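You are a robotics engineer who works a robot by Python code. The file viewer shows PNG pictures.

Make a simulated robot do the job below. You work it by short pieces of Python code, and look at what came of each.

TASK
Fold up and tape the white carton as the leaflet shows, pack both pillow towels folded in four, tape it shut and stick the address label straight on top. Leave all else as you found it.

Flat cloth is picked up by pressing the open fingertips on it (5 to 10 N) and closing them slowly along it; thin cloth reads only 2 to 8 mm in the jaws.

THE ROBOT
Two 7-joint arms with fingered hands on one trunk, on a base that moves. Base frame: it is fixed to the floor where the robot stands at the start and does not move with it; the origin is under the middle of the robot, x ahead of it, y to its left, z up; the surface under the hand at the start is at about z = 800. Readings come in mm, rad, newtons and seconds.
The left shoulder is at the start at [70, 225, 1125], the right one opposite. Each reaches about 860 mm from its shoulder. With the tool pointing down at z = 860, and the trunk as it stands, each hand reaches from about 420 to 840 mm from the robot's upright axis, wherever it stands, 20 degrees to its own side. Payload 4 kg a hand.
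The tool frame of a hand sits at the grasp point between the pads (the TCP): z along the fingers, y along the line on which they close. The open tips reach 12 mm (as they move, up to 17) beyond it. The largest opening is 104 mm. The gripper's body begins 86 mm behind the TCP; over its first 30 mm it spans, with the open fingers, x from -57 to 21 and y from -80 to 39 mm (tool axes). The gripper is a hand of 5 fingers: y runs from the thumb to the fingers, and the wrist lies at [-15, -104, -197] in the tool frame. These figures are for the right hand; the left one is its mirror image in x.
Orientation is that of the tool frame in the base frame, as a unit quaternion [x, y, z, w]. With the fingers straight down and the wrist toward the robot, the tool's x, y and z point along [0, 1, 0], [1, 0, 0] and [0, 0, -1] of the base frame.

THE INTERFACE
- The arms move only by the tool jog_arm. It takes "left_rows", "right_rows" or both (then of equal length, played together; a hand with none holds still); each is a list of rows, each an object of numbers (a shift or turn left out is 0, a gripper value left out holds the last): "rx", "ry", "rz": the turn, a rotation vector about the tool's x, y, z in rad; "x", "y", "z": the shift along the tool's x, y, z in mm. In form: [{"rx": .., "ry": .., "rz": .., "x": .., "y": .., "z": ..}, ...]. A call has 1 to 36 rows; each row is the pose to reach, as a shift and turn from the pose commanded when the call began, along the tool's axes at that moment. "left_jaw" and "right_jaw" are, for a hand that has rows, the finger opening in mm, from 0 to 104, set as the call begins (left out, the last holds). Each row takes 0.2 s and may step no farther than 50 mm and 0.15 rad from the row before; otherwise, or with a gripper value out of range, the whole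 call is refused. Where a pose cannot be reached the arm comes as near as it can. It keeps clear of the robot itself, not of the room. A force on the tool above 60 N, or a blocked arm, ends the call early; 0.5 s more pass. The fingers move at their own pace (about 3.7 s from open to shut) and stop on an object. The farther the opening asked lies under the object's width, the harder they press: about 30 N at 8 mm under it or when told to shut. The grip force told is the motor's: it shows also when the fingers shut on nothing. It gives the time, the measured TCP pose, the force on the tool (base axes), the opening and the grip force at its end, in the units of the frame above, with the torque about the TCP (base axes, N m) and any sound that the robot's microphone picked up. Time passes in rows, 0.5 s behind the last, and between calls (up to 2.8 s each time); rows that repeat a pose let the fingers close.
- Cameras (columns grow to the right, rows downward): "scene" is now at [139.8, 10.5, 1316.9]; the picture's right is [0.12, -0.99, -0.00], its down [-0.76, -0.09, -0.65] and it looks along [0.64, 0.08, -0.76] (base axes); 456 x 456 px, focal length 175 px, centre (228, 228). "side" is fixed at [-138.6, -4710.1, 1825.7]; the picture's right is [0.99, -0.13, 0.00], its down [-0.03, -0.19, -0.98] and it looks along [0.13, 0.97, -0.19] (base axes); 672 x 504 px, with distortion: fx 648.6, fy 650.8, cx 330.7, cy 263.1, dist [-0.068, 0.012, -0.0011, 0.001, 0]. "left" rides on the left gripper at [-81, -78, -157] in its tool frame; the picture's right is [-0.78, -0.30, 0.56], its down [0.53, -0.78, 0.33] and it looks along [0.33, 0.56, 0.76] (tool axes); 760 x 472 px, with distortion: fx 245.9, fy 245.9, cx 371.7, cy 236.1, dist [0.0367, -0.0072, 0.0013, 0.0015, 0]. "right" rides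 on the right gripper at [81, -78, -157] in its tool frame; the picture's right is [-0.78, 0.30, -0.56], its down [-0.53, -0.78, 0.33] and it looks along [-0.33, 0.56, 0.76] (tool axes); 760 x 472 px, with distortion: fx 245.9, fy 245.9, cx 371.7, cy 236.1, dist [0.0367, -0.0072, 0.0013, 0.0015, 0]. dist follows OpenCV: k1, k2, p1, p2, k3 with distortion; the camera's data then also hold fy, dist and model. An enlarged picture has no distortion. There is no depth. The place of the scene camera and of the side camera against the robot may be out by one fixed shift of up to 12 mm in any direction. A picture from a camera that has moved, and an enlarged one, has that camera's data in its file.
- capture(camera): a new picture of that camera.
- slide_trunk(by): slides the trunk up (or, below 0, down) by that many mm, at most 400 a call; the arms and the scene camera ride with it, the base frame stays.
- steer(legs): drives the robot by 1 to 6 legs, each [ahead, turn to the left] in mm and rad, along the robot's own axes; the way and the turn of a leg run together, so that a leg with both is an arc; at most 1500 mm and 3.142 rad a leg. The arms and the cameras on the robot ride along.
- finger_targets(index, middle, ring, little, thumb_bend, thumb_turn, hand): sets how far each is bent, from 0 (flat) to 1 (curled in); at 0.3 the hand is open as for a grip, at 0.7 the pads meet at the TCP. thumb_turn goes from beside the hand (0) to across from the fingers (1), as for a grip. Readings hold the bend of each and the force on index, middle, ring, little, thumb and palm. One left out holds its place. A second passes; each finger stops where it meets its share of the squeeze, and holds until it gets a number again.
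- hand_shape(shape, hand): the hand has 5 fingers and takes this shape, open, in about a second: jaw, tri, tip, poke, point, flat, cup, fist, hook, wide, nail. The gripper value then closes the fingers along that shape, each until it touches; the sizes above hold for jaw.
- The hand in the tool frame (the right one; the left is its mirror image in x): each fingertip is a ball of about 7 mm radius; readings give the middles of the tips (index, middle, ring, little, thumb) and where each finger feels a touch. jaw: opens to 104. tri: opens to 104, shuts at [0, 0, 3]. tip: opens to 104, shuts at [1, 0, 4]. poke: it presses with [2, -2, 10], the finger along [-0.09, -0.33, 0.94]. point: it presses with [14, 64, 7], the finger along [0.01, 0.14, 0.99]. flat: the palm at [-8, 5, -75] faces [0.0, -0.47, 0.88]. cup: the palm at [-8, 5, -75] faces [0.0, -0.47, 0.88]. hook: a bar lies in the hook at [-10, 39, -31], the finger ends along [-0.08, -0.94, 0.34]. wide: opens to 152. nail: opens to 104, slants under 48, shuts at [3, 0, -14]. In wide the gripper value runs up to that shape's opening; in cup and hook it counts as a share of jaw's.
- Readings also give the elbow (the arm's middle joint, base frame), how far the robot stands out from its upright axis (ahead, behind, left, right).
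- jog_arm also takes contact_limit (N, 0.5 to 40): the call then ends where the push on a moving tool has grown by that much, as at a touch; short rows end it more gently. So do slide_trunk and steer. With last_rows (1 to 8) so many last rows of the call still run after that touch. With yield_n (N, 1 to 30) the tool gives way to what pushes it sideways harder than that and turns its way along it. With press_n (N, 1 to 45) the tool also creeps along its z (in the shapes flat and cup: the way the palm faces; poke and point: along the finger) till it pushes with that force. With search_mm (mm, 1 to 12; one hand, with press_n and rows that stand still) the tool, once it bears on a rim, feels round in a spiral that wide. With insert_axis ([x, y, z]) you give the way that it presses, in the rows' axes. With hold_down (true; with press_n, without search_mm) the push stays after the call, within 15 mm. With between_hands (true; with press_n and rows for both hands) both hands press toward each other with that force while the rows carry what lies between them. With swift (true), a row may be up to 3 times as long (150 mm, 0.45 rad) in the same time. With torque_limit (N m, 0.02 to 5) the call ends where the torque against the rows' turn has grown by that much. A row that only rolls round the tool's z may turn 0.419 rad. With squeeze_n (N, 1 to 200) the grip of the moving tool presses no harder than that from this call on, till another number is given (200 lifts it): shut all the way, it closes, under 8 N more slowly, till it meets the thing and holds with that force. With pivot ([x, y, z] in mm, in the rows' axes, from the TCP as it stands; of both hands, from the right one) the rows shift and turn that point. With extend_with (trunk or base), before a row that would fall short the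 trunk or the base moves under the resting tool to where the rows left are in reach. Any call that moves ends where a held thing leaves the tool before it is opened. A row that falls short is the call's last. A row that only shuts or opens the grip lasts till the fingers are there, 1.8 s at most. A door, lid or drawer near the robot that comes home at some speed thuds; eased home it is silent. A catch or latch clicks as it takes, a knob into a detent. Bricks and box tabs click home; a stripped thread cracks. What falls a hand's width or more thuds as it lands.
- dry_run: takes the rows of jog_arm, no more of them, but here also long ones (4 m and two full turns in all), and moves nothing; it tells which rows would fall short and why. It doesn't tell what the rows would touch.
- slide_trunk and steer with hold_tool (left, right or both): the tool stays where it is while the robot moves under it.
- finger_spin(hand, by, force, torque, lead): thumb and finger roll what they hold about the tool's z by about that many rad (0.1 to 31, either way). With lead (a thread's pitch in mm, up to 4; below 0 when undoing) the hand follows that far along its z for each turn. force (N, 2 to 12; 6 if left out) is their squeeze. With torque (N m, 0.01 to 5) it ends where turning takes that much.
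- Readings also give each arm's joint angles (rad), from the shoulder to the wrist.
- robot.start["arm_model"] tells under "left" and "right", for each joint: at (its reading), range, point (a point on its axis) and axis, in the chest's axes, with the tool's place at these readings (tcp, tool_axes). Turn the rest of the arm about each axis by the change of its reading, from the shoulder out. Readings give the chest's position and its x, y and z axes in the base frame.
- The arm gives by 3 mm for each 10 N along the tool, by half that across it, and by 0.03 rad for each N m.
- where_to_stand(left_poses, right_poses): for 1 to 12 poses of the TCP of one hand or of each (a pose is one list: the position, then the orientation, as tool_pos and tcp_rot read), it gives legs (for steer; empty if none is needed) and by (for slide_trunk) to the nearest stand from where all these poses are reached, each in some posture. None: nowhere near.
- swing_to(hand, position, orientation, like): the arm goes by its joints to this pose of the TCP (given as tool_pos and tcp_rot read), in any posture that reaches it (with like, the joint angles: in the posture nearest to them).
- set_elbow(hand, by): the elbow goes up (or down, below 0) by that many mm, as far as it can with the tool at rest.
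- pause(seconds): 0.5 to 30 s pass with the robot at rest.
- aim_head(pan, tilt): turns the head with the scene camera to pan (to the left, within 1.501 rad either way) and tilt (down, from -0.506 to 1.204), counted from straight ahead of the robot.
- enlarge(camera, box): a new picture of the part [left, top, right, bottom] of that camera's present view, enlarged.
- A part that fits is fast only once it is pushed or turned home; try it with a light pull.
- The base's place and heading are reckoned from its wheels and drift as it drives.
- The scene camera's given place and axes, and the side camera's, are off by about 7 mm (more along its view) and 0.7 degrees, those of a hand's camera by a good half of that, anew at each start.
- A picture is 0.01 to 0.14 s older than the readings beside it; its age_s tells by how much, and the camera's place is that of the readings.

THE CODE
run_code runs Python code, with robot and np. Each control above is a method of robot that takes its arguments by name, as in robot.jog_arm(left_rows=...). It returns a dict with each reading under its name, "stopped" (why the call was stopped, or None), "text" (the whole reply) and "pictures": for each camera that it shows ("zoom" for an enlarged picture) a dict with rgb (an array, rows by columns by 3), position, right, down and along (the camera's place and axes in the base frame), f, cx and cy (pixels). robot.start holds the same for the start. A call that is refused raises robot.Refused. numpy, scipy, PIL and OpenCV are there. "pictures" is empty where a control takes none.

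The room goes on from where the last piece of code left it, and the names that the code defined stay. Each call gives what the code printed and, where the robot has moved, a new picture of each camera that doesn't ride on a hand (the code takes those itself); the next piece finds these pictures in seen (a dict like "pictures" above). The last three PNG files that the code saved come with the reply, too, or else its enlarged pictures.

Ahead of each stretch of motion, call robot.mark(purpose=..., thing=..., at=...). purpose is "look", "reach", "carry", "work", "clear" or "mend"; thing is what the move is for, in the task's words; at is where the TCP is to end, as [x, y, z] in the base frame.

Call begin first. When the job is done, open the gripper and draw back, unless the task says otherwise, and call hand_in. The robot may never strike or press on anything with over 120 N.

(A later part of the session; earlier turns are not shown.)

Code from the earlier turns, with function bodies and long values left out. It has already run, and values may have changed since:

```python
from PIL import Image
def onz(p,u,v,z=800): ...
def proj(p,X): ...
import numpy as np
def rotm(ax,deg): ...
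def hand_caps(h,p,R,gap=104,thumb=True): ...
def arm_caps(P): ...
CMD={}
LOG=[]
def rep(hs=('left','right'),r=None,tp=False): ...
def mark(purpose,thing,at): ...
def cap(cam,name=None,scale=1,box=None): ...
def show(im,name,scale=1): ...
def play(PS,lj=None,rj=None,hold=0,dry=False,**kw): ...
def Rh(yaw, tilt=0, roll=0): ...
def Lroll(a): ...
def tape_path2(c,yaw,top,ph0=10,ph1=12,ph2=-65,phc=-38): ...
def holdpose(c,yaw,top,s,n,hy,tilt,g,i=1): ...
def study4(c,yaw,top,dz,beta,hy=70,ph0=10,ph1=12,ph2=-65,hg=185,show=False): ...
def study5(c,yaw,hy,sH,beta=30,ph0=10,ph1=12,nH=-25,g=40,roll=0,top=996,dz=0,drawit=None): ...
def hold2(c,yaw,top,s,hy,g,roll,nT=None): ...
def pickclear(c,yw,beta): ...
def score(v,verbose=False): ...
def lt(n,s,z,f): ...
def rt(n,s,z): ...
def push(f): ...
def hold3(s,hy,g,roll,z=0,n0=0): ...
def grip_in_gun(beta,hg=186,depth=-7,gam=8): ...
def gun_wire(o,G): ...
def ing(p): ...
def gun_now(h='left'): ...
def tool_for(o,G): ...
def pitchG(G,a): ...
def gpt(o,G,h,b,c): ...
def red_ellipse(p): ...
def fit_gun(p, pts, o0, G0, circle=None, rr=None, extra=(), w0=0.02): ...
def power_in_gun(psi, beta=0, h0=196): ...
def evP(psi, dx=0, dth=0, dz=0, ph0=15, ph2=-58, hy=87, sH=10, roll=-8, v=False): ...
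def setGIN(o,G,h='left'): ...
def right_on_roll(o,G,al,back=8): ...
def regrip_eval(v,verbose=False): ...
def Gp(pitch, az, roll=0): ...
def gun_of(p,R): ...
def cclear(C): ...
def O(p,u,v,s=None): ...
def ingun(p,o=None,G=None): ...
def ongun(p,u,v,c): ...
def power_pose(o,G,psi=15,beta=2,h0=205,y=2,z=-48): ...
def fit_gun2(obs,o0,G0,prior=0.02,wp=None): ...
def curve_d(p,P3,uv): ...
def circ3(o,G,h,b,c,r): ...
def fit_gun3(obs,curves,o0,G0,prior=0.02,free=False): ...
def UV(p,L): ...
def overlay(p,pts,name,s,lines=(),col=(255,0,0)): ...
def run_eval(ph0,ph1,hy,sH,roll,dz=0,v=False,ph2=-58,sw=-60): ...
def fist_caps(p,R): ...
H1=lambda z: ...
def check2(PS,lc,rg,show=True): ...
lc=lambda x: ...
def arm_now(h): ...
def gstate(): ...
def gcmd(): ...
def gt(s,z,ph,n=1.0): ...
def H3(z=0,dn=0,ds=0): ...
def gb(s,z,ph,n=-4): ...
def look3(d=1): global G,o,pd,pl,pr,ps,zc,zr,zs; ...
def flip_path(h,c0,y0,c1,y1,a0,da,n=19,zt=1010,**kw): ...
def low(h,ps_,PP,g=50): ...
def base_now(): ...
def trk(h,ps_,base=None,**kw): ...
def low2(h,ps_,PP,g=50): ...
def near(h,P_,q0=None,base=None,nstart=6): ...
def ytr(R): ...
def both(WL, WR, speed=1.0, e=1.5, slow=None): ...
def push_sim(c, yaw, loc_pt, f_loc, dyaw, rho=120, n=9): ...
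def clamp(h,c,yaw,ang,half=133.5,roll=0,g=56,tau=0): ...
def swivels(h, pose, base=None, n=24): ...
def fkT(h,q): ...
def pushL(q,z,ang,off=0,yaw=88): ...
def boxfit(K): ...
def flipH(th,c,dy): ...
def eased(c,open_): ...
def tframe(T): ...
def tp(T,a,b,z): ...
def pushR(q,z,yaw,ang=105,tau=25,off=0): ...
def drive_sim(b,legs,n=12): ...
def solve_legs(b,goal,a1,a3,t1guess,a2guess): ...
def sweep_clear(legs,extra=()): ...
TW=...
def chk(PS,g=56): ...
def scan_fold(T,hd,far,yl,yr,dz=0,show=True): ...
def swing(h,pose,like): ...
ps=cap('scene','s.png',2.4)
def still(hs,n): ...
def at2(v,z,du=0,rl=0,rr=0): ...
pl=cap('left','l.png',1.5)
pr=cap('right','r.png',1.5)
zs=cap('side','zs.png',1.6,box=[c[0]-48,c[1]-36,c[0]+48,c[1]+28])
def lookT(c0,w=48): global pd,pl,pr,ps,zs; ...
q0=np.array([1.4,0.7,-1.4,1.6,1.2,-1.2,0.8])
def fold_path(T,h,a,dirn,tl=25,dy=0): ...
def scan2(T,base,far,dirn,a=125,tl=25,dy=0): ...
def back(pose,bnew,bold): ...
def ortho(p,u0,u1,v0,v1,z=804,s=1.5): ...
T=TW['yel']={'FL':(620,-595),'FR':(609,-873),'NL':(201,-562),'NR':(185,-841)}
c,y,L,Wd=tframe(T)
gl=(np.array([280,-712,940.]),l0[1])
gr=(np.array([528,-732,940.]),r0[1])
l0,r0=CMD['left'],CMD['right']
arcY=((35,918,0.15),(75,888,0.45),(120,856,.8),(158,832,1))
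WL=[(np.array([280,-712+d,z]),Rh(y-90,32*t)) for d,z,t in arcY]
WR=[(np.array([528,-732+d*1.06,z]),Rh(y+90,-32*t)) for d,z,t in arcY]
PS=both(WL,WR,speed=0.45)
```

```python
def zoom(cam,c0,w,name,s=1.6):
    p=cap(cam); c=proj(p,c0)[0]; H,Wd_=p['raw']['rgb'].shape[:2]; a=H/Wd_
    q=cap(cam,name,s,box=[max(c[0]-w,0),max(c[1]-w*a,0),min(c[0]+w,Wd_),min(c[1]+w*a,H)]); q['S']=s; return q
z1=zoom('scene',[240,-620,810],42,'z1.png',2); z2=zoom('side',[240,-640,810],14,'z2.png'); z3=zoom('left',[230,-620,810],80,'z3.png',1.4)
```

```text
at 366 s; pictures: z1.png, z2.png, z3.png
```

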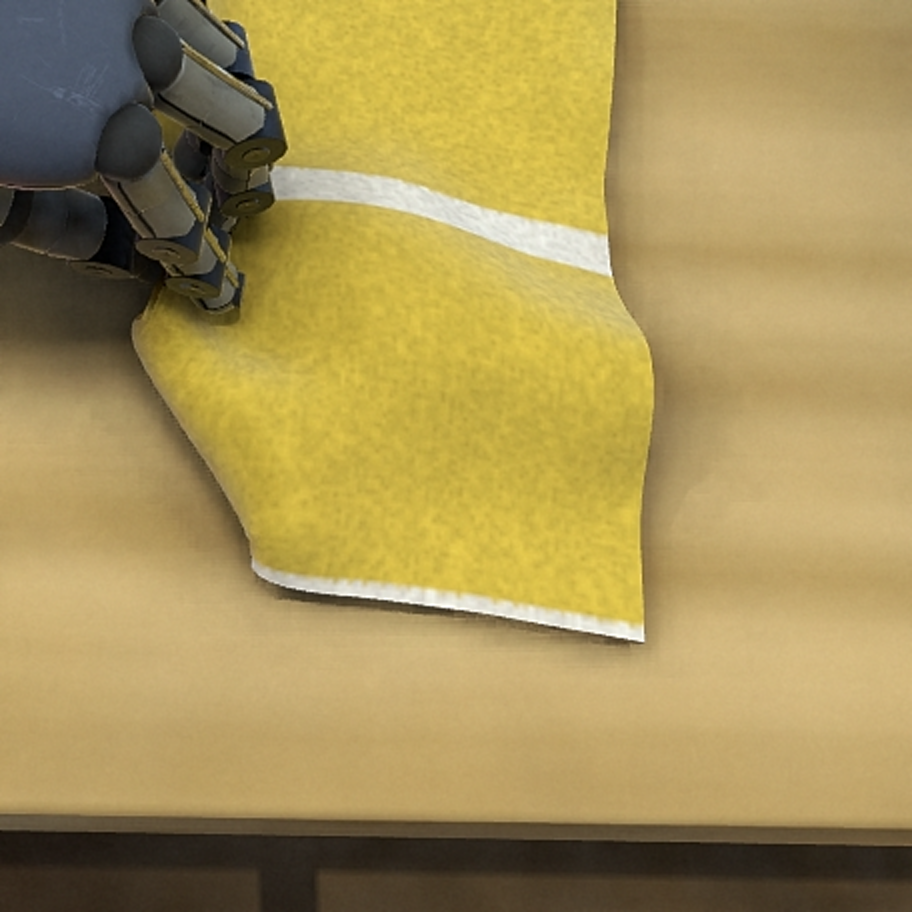

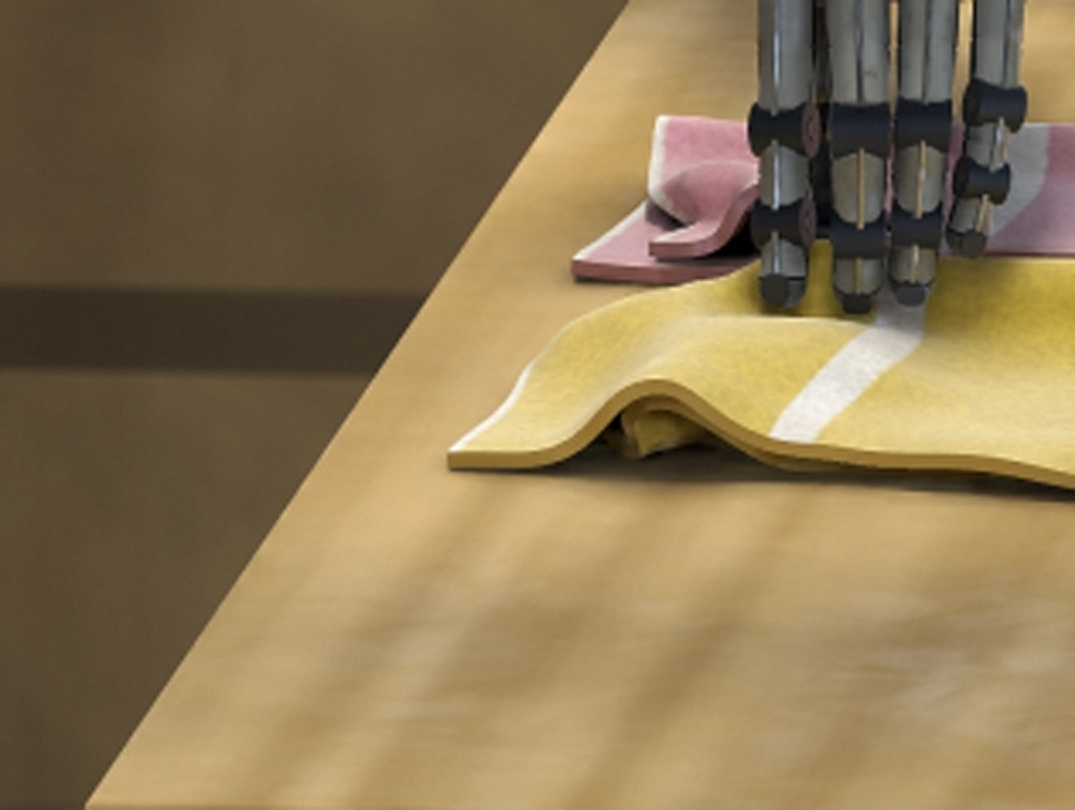

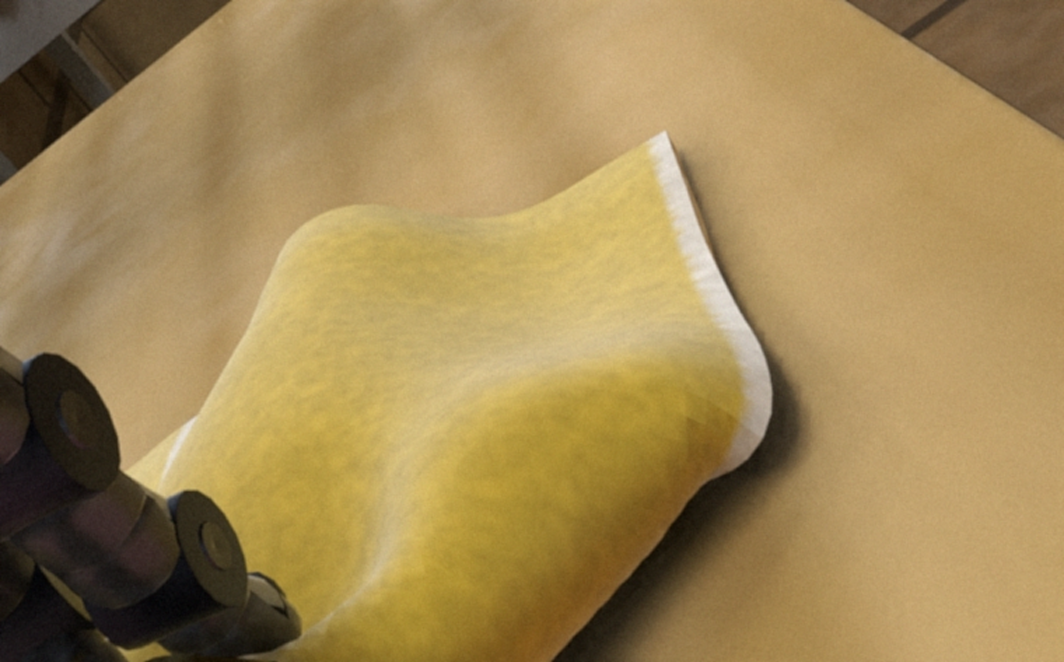

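```python
l0,r0=CMD['left'],CMD['right']
WL=[(l0[0]+[0,8,5],l0[1]),(l0[0]+[0,24,32],l0[1]),(np.array([330,-470,895.]),Rh(-55,16)),(np.array([413,-378,865.]),Rh(1))]
WR=[(r0[0]+[0,8,5],r0[1]),(r0[0]+[0,24,32],r0[1]),(np.array([480,-575,895.]),Rh(50,-16)),(np.array([408,-612,865.]),Rh(-2))]
PS=both(WL,WR,slow=[14,2.5,1,1])
print([np.round(p[0]-l0[0],0).tolist() for p in PS['left'][:9]])
if chk(PS,56):
    mark('clear','yellow pillow towel',WR[-1][0]); play(PS,lj=56,rj=56); rep()
    lookT([410,-500,840],w=48); Image.fromarray(ortho(ps,140,680,-800,-250)).save('o.png'); show(pr['raw']['rgb'],'r.png',1.5); show(zs['raw']['rgb'],'zs.png',1.6)
```

```text
[[0.0, 1.0, 0.0], [0.0, 3.0, 2.0], [0.0, 6.0, 4.0], [0.0, 10.0, 8.0], [0.0, 17.0, 22.0], [0.0, 27.0, 35.0], [4.0, 37.0, 43.0], [12.0, 47.0, 50.0], [23.0, 57.0, 56.0]]
left err 0.0 m 0.08 low (4, 0, 20) [1.03, 0.82, -1.2, 2.23, 0.64, -1.57, 1.25]
right err 0.0 m 0.33 low (4, 0, 4) [1.39, 0.63, -1.6, 2.18, 0.73, -1.57, 1.61]
gap 4
dry 20 rows: every row is in reach
t 370.9 stopped: None chest z 1126.5 {}
  left tcp [ 413.3 -377.8  863.2] err [ 0.3  0.2 -1.8] aerr 0.004 F [-0.8 -1.2 -0.6] M [0.12, -0.21, 0.06] gap 56.4 grip 0.1 ff [0.0, 0.0, 0.0, 0.0, 0.0, 0.1]
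    q [1.12, 0.84, -1.3, 2.22, 0.67, -1.52, 1.31] elb [ 212.  -72. 1030.]
  right tcp [ 408.1 -613.5  862.4] err [ 0.1 -1.5 -2.6] aerr 0.003 F [ 0.6 -1.8  0.4] M [0.39, 0.17, 0.31] gap 55.4 grip 0.1 ff [0.0, 0.0, 0.0, 0.0, 0.1, 0.1]
    q [1.29, 0.64, -1.51, 2.18, 0.68, -1.61, 1.55] elb [ 276. -934. 1051.]
  >> left joints allow a turn about the tool's z of: [4.189, -1.571]
  >> right joints allow a turn about the tool's z of: [1.396, -4.363]
  >> stops so far: 1, the hardest at 68 N
at 371 s; pictures: scene, side, o.png, r.png, zs.png
```

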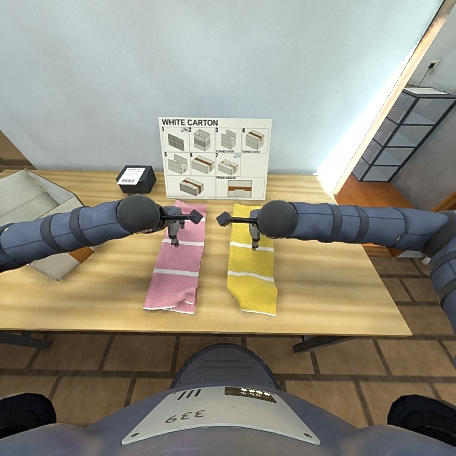

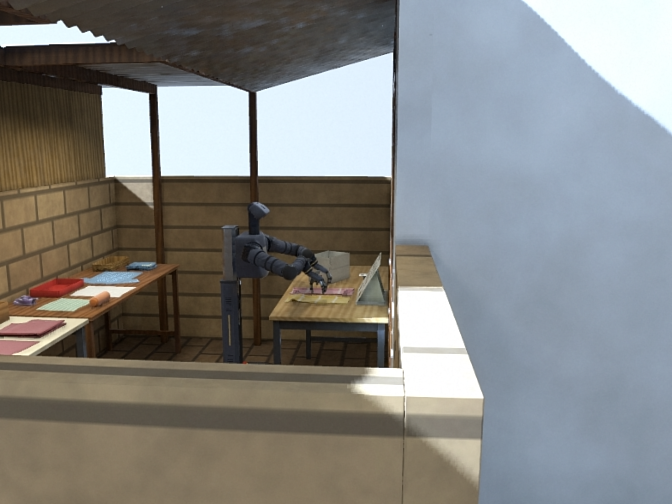

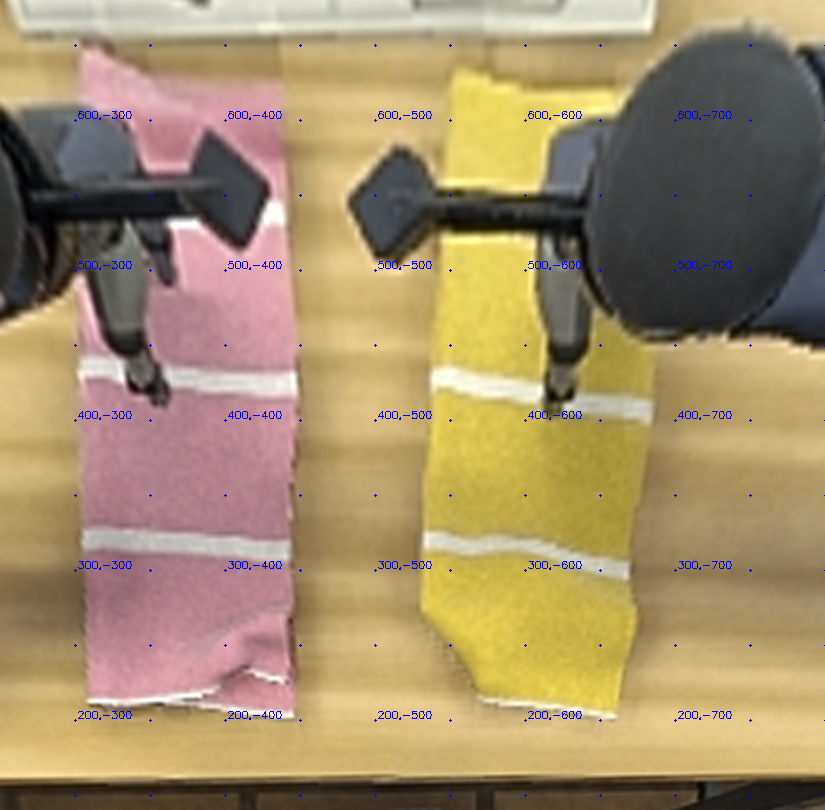

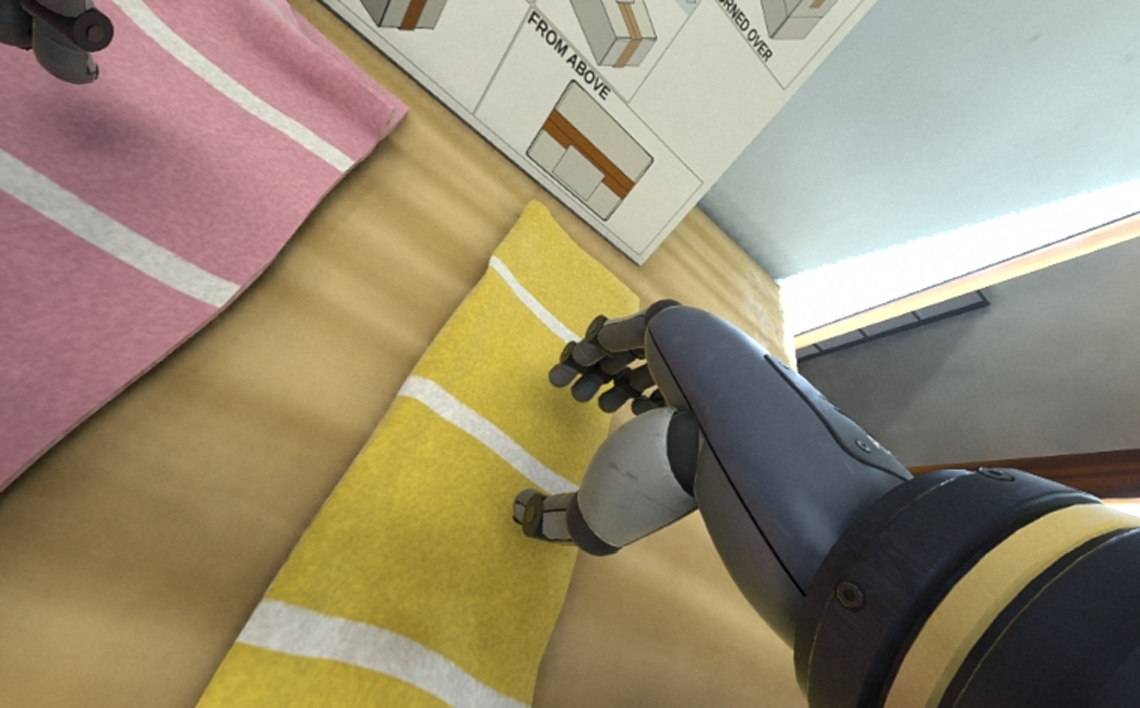

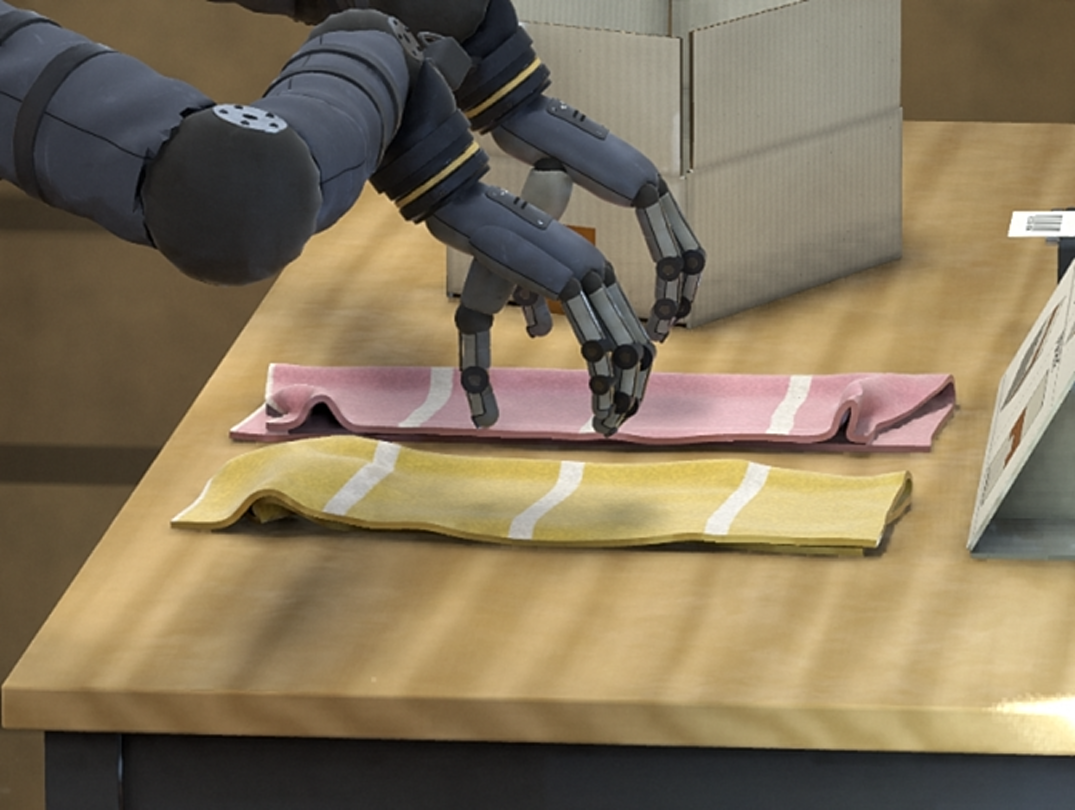

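```python
Image.fromarray(np.hstack([ortho(pl,280,560,-480,-280,z=809,s=2.2),ortho(pr,280,560,-720,-420,z=809,s=2.2)])).save('o.png')
print([onz(*O(pr,*q),809).round().tolist() for q in [(408,385),(490,435),(565,488),(228,297),(0,165)]])
```

```text
[[420.0, -541.0, 809.0], [415.0, -597.0, 809.0], [406.0, -659.0, 809.0], [419.0, -451.0, 809.0], [426.0, -365.0, 809.0]]
at 371 s; pictures: o.png
```

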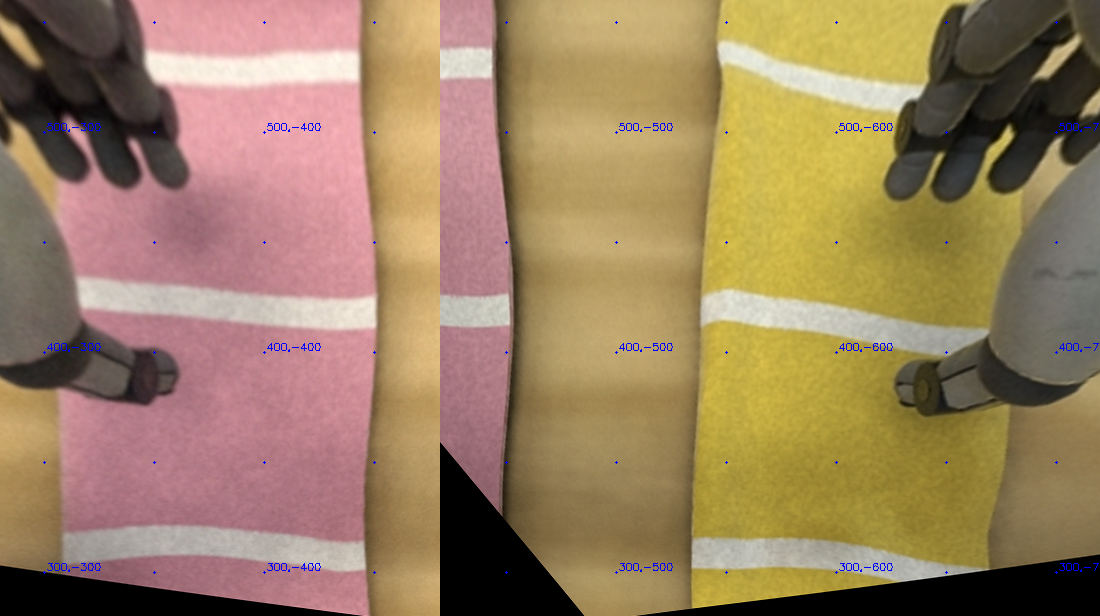

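```python
gl=(np.array([415,-379,820.]),Rh(0)); gr=(np.array([406.5,-610.5,820.]),Rh(-5))
PS=both([gl],[gr],speed=0.4)
mark('reach','pillow towels',gr[0])
play(PS,lj=64,rj=64)
mark('work','pillow towels',gr[0])
play(still(('left','right'),5),press_n=9); rep(tp=True)
play(still(('left','right'),12),lj=0,rj=0,press_n=9); rep(tp=True)
lookT([410,-500,830],w=40)
```

```text
t 374.4 stopped: None chest z 1127.3 {}
  left tcp [ 416.1 -380.5  815.7] err [-0.5  0.6  2.4] aerr 0.008 F [-1.7  2.   8.1] M [-0.27, -0.46, 0.08] gap 45.0 grip 0.8 ff [0.1, 0.0, 0.0, 0.0, 0.0, 0.0]
    q [1.04, 0.83, -1.37, 2.17, 0.54, -1.42, 1.32] elb [ 205.  -74. 1011.]
    tips [[445.1, -386.8, 813.1], [444.7, -369.8, 813.5], [439.7, -353.4, 815.9], [442.2, -338.2, 827.9], [386.8, -380.7, 813.6]]
  right tcp [ 406.2 -612.   815.6] err [ 0.  -0.7  2.7] aerr 0.006 F [ 0.1 -2.4  8.9] M [0.4, 0.1, 0.11] gap 63.4 grip 0.1 ff [0.0, 0.0, 0.0, 0.0, 0.1, 0.1]
    q [1.19, 0.61, -1.57, 2.13, 0.55, -1.59, 1.62] elb [ 272. -927. 1024.]
    tips [[445.5, -609.4, 812.1], [443.9, -626.1, 812.2], [442.9, -643.2, 815.5], [444.1, -659.2, 828.0], [366.0, -608.5, 813.0]]
  >> left joints allow a turn about the tool's z of: [4.014, -1.745]
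  >> right joints allow a turn about the tool's z of: [1.396, -4.363]
  >> stops so far: 1, the hardest at 68 N
t 380.1 stopped: None chest z 1127.2 {}
  left tcp [ 414.7 -381.3  817. ] err [ 0.2 -0.3  2.1] aerr 0.012 F [ 0.5 -1.1  7. ] M [-0.09, -0.04, -0.18] gap 3.7 grip 29.9 ff [0.0, 0.0, 0.0, 0.0, 0.1, 0.1]
    q [1.04, 0.84, -1.37, 2.17, 0.54, -1.41, 1.31] elb [ 204.  -73. 1011.]
    tips [[430.3, -387.2, 812.0], [422.4, -370.7, 814.2], [418.2, -354.0, 815.7], [418.3, -338.9, 829.6], [410.2, -385.8, 815.7]]
  right tcp [ 405.3 -611.7  816.1] err [-0.3 -0.6  3. ] aerr 0.004 F [-1. -2. 10.] M [0.49, 0.37, 0.23] gap 0.0 grip 29.7 ff [0.0, 0.0, 0.0, 0.0, 0.2, 0.0]
    q [1.19, 0.61, -1.56, 2.13, 0.55, -1.59, 1.62] elb [ 272. -927. 1024.]
    tips [[409.3, -604.6, 812.1], [408.2, -622.3, 812.1], [403.3, -638.8, 814.8], [403.6, -653.6, 828.3], [389.5, -610.5, 813.0]]
  >> left joints allow a turn about the tool's z of: [4.014, -1.745]
  >> right joints allow a turn about the tool's z of: [1.396, -4.363]
  >> stops so far: 1, the hardest at 68 N
at 380 s; pictures: scene, side, l.png, r.png, zs.png
```

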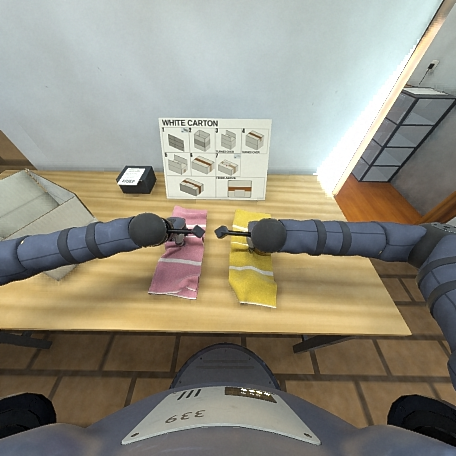

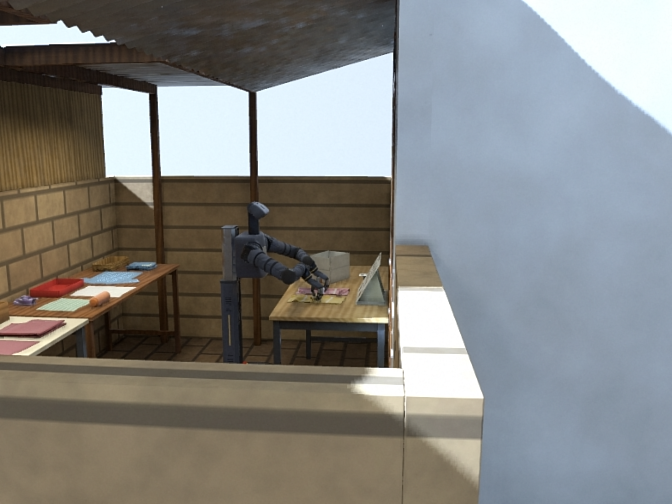

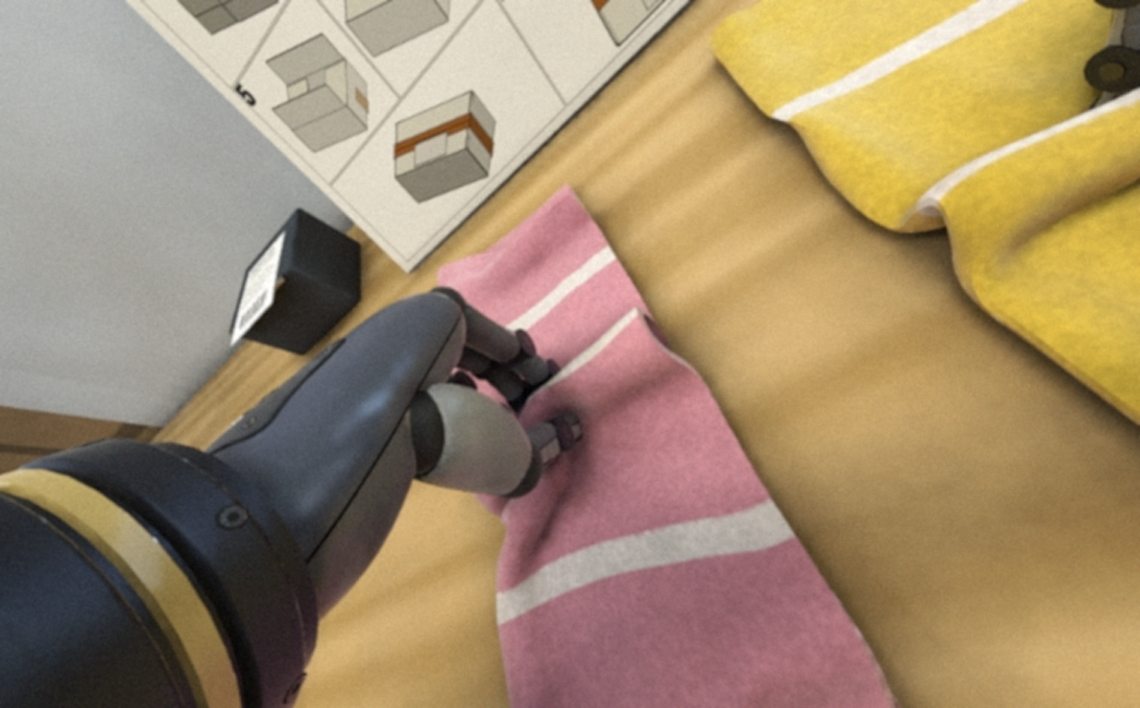

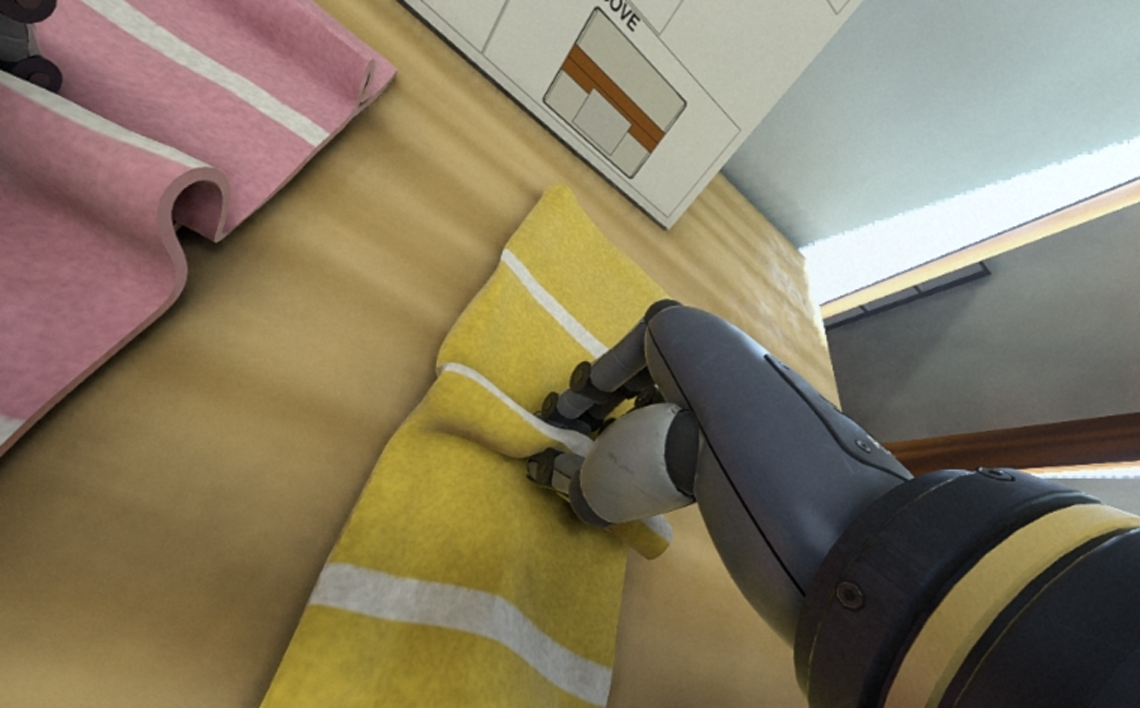

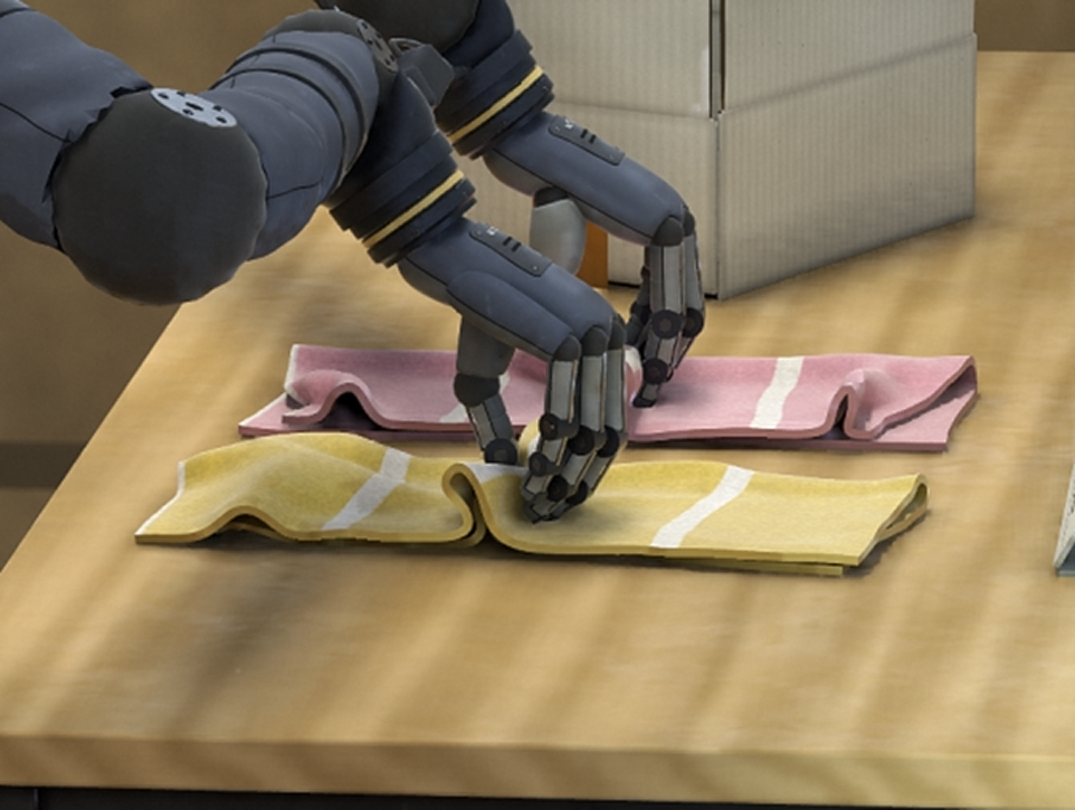

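```python
l0,r0=CMD['left'],CMD['right']
gl=(np.array([415,-372,905.]),Rh(0)); gr=(np.array([406,-617,905.]),Rh(-4))
mark('work','pillow towels',gr[0])
play(both([gl],[gr],speed=0.3)); rep()
lookT([410,-500,860],w=40)
```

```text
t 382.4 stopped: None chest z 1126.8 {}
  left tcp [ 416.  -370.9  901.6] err [ 1.   1.1 -3.4] aerr 0.004 F [-4.2 -0.9 -3.3] M [0.12, -0.75, 0.14] gap 2.9 grip 30.2 ff [0.1, 0.0, 0.0, 0.0, 0.0, 0.0]
    q [1.18, 0.86, -1.23, 2.24, 0.78, -1.56, 1.25] elb [ 212.  -66. 1047.]
  right tcp [ 406.9 -617.6  903.4] err [ 0.9 -0.6 -1.6] aerr 0.001 F [ 1.  -1.  -0.4] M [0.21, 0.44, 0.14] gap 0.0 grip 30.0 ff [0.0, 0.0, 0.1, 0.0, 0.1, 0.1]
    q [1.34, 0.63, -1.42, 2.21, 0.78, -1.7, 1.55] elb [ 280. -933. 1067.]
  >> left joints allow a turn about the tool's z of: [4.014, -1.745]
  >> right joints allow a turn about the tool's z of: [1.396, -4.363]
  >> stops so far: 1, the hardest at 68 N
at 383 s; pictures: scene, side, l.png, r.png, zs.png
```

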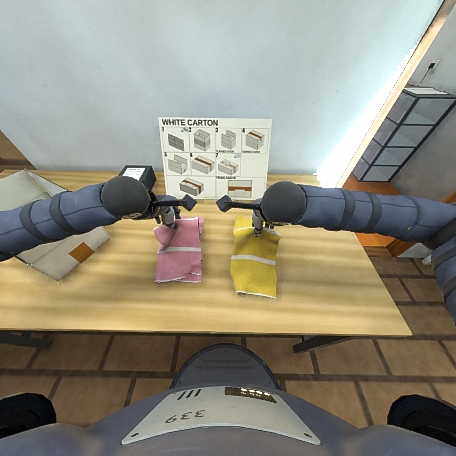

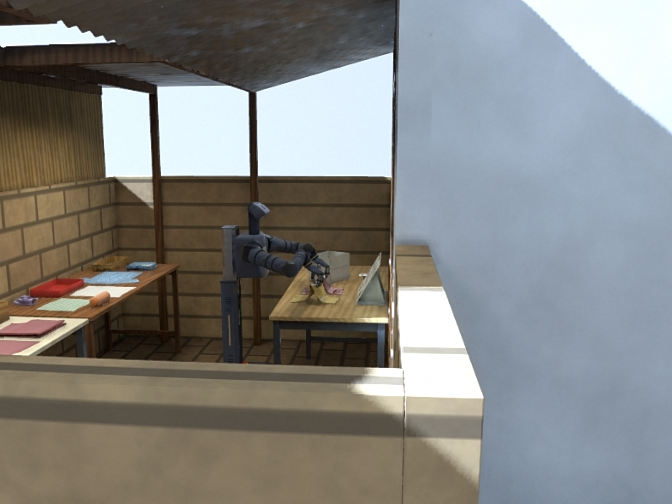

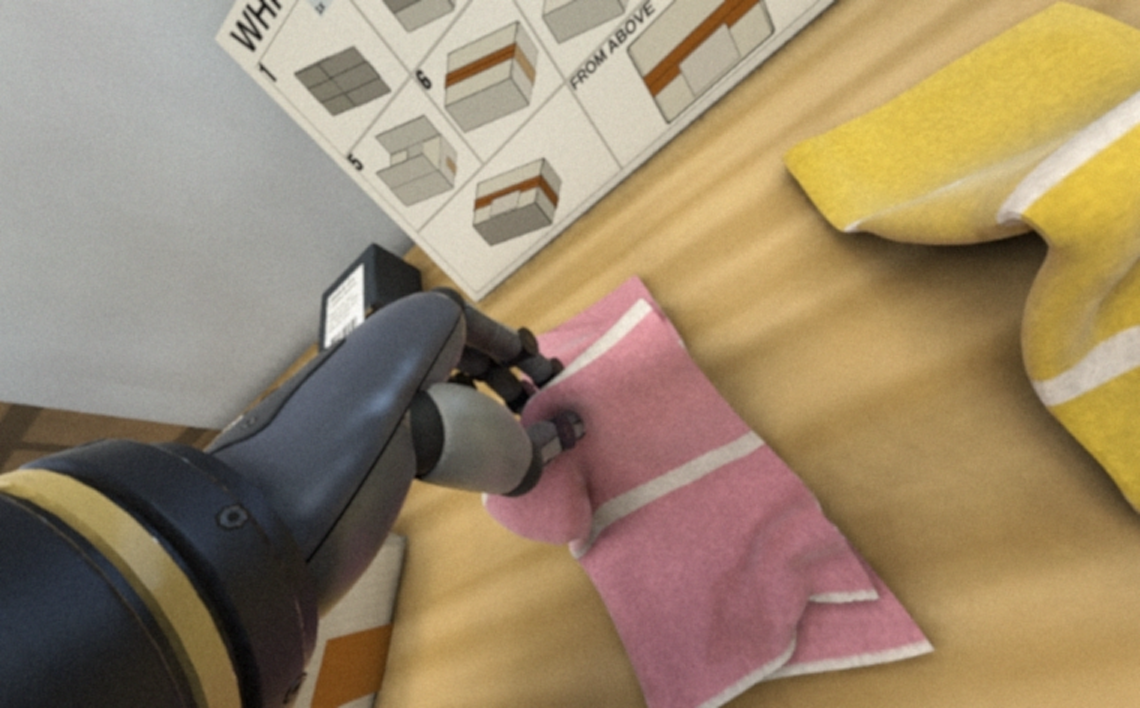

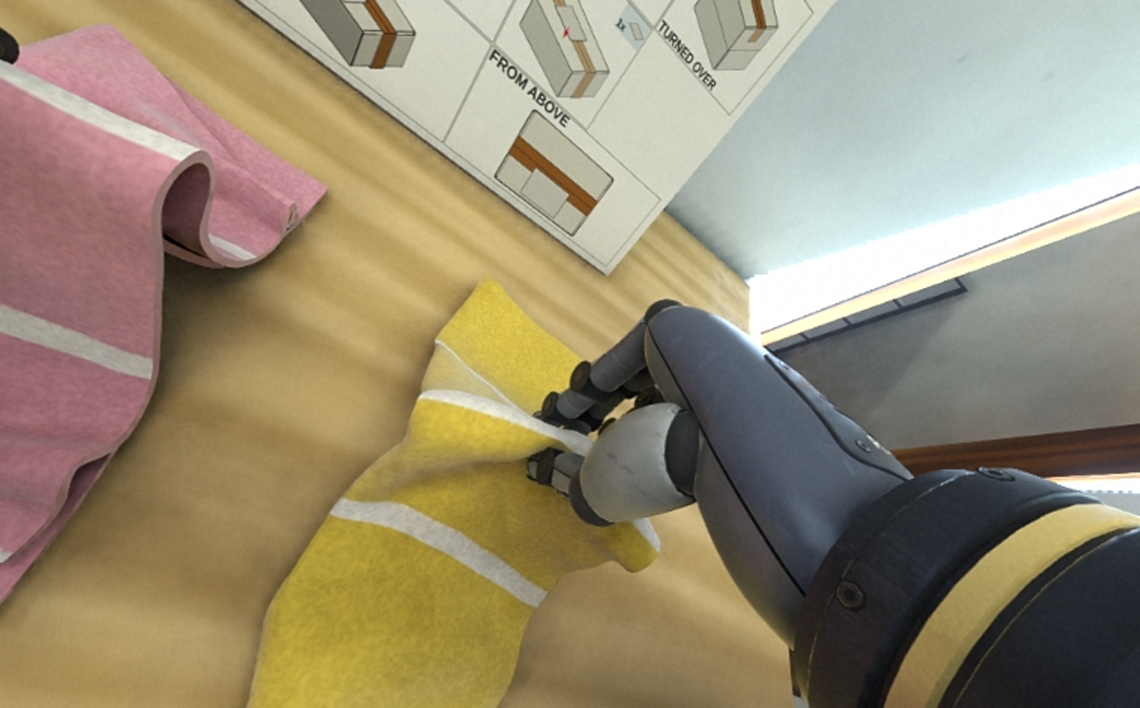

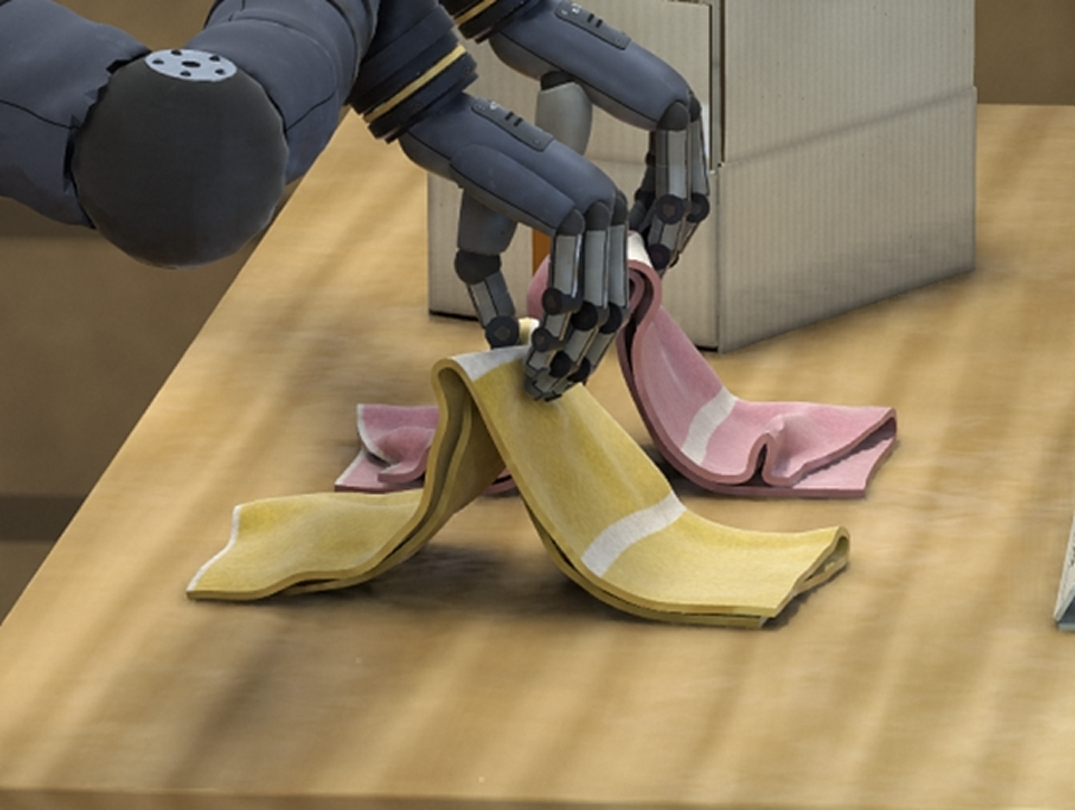

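```python
print(sorted(set(round(l['chest position'][2]/10)*10 for l in LOG if 'chest position' in l)))
CC=np.array([428,33.]); YAW=63.
def cp(s,n,z): return np.r_[CC,0]+rotm('z',YAW)@[s,n,0]+[0,0,z]
def layin(h,floor=803,dn=0,ds=0):
    sg=1 if h=='right' else -1; yaw=YAW if h=='right' else YAW-180; f=floor-803
    pts=[(-85,1205,0),(-85,1100,0),(-95,1010+f,0),(-70,965+f,-3),(-20,915+f,-7),(25,875+f*.8,-10),(54,850+f*.7,-12)]
    return [(cp(sg*s+ds,dn,z),Rh(yaw,t)) for s,z,t in pts]
def wall_clear(C,hl=131,hw=90,z1=994):
    Rz=rotm('z',YAW); m=(1e9,)
    for j,(a,b_,r) in enumerate(C):
        for t in np.linspace(0,1,7):
            x=a+(b_-a)*t; l=Rz.T@(x-np.r_[CC,0]); d=np.array([abs(l[0])-hl,abs(l[1])-hw]); dh=np.linalg.norm(np.maximum(d,0)) if d.max()>0 else -d.max()
            m=min(m,(round(np.hypot(dh,max(x[2]-z1,0))-r-2),j))
    return m
for F in [(-20,-25,18),(-35,-30,18)]:
  for dz in (0,60,120,180):
    s=''
    for h in ('left','right'):
        P_=layin(h); Q,E,PP,m=trk(h,P_,F+(dz,),q0=q0)
        s+=' %s e%.0f m%.2f J4 %.2f..%.2f J6 %.2f..%.2f clr %s'%(h,E.max(),m,Q[:,3].min(),Q[:,3].max(),Q[:,5].min(),Q[:,5].max(),min(wall_clear(hand_caps(h,*p,36)+arm_caps(P)) for p,P in zip(P_,PP)))
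    print(F,dz,s)
```

```text
[1120, 1130]
(-20, -25, 18) 0  left e0 m0.08 J4 0.68..1.46 J6 -1.93..-1.30 clr (6, 2) right e0 m0.07 J4 1.90..2.44 J6 -1.61..-1.21 clr (6, 2)
(-20, -25, 18) 60  left e0 m0.09 J4 0.91..1.40 J6 -1.92..-1.29 clr (6, 2) right e1 m0.03 J4 1.85..2.48 J6 -1.50..-1.14 clr (6, 2)
(-20, -25, 18) 120  left e0 m0.19 J4 1.06..1.32 J6 -1.82..-1.25 clr (6, 2) right e0 m0.03 J4 1.76..2.48 J6 -1.38..-1.03 clr (6, 2)
(-20, -25, 18) 180  left e0 m0.27 J4 1.12..1.21 J6 -1.73..-1.21 clr (6, 2) right e0 m0.05 J4 1.64..2.46 J6 -1.27..-0.93 clr (6, 2)
(-35, -30, 18) 0  left e0 m0.03 J4 0.51..1.39 J6 -1.98..-1.31 clr (6, 2) right e0 m0.12 J4 1.84..2.39 J6 -1.61..-1.20 clr (6, 2)
(-35, -30, 18) 60  left e0 m0.06 J4 0.79..1.34 J6 -1.95..-1.31 clr (6, 2) right e0 m0.08 J4 1.79..2.43 J6 -1.50..-1.12 clr (6, 2)
(-35, -30, 18) 120  left e0 m0.16 J4 0.95..1.25 J6 -1.85..-1.26 clr (6, 2) right e0 m0.09 J4 1.70..2.43 J6 -1.38..-1.02 clr (6, 2)
(-35, -30, 18) 180  left e0 m0.25 J4 1.02..1.13 J6 -1.76..-1.22 clr (6, 2) right e0 m0.10 J4 1.58..2.41 J6 -1.27..-0.92 clr (6, 2)
at 383 s; pictures: none, as the robot has not moved
```

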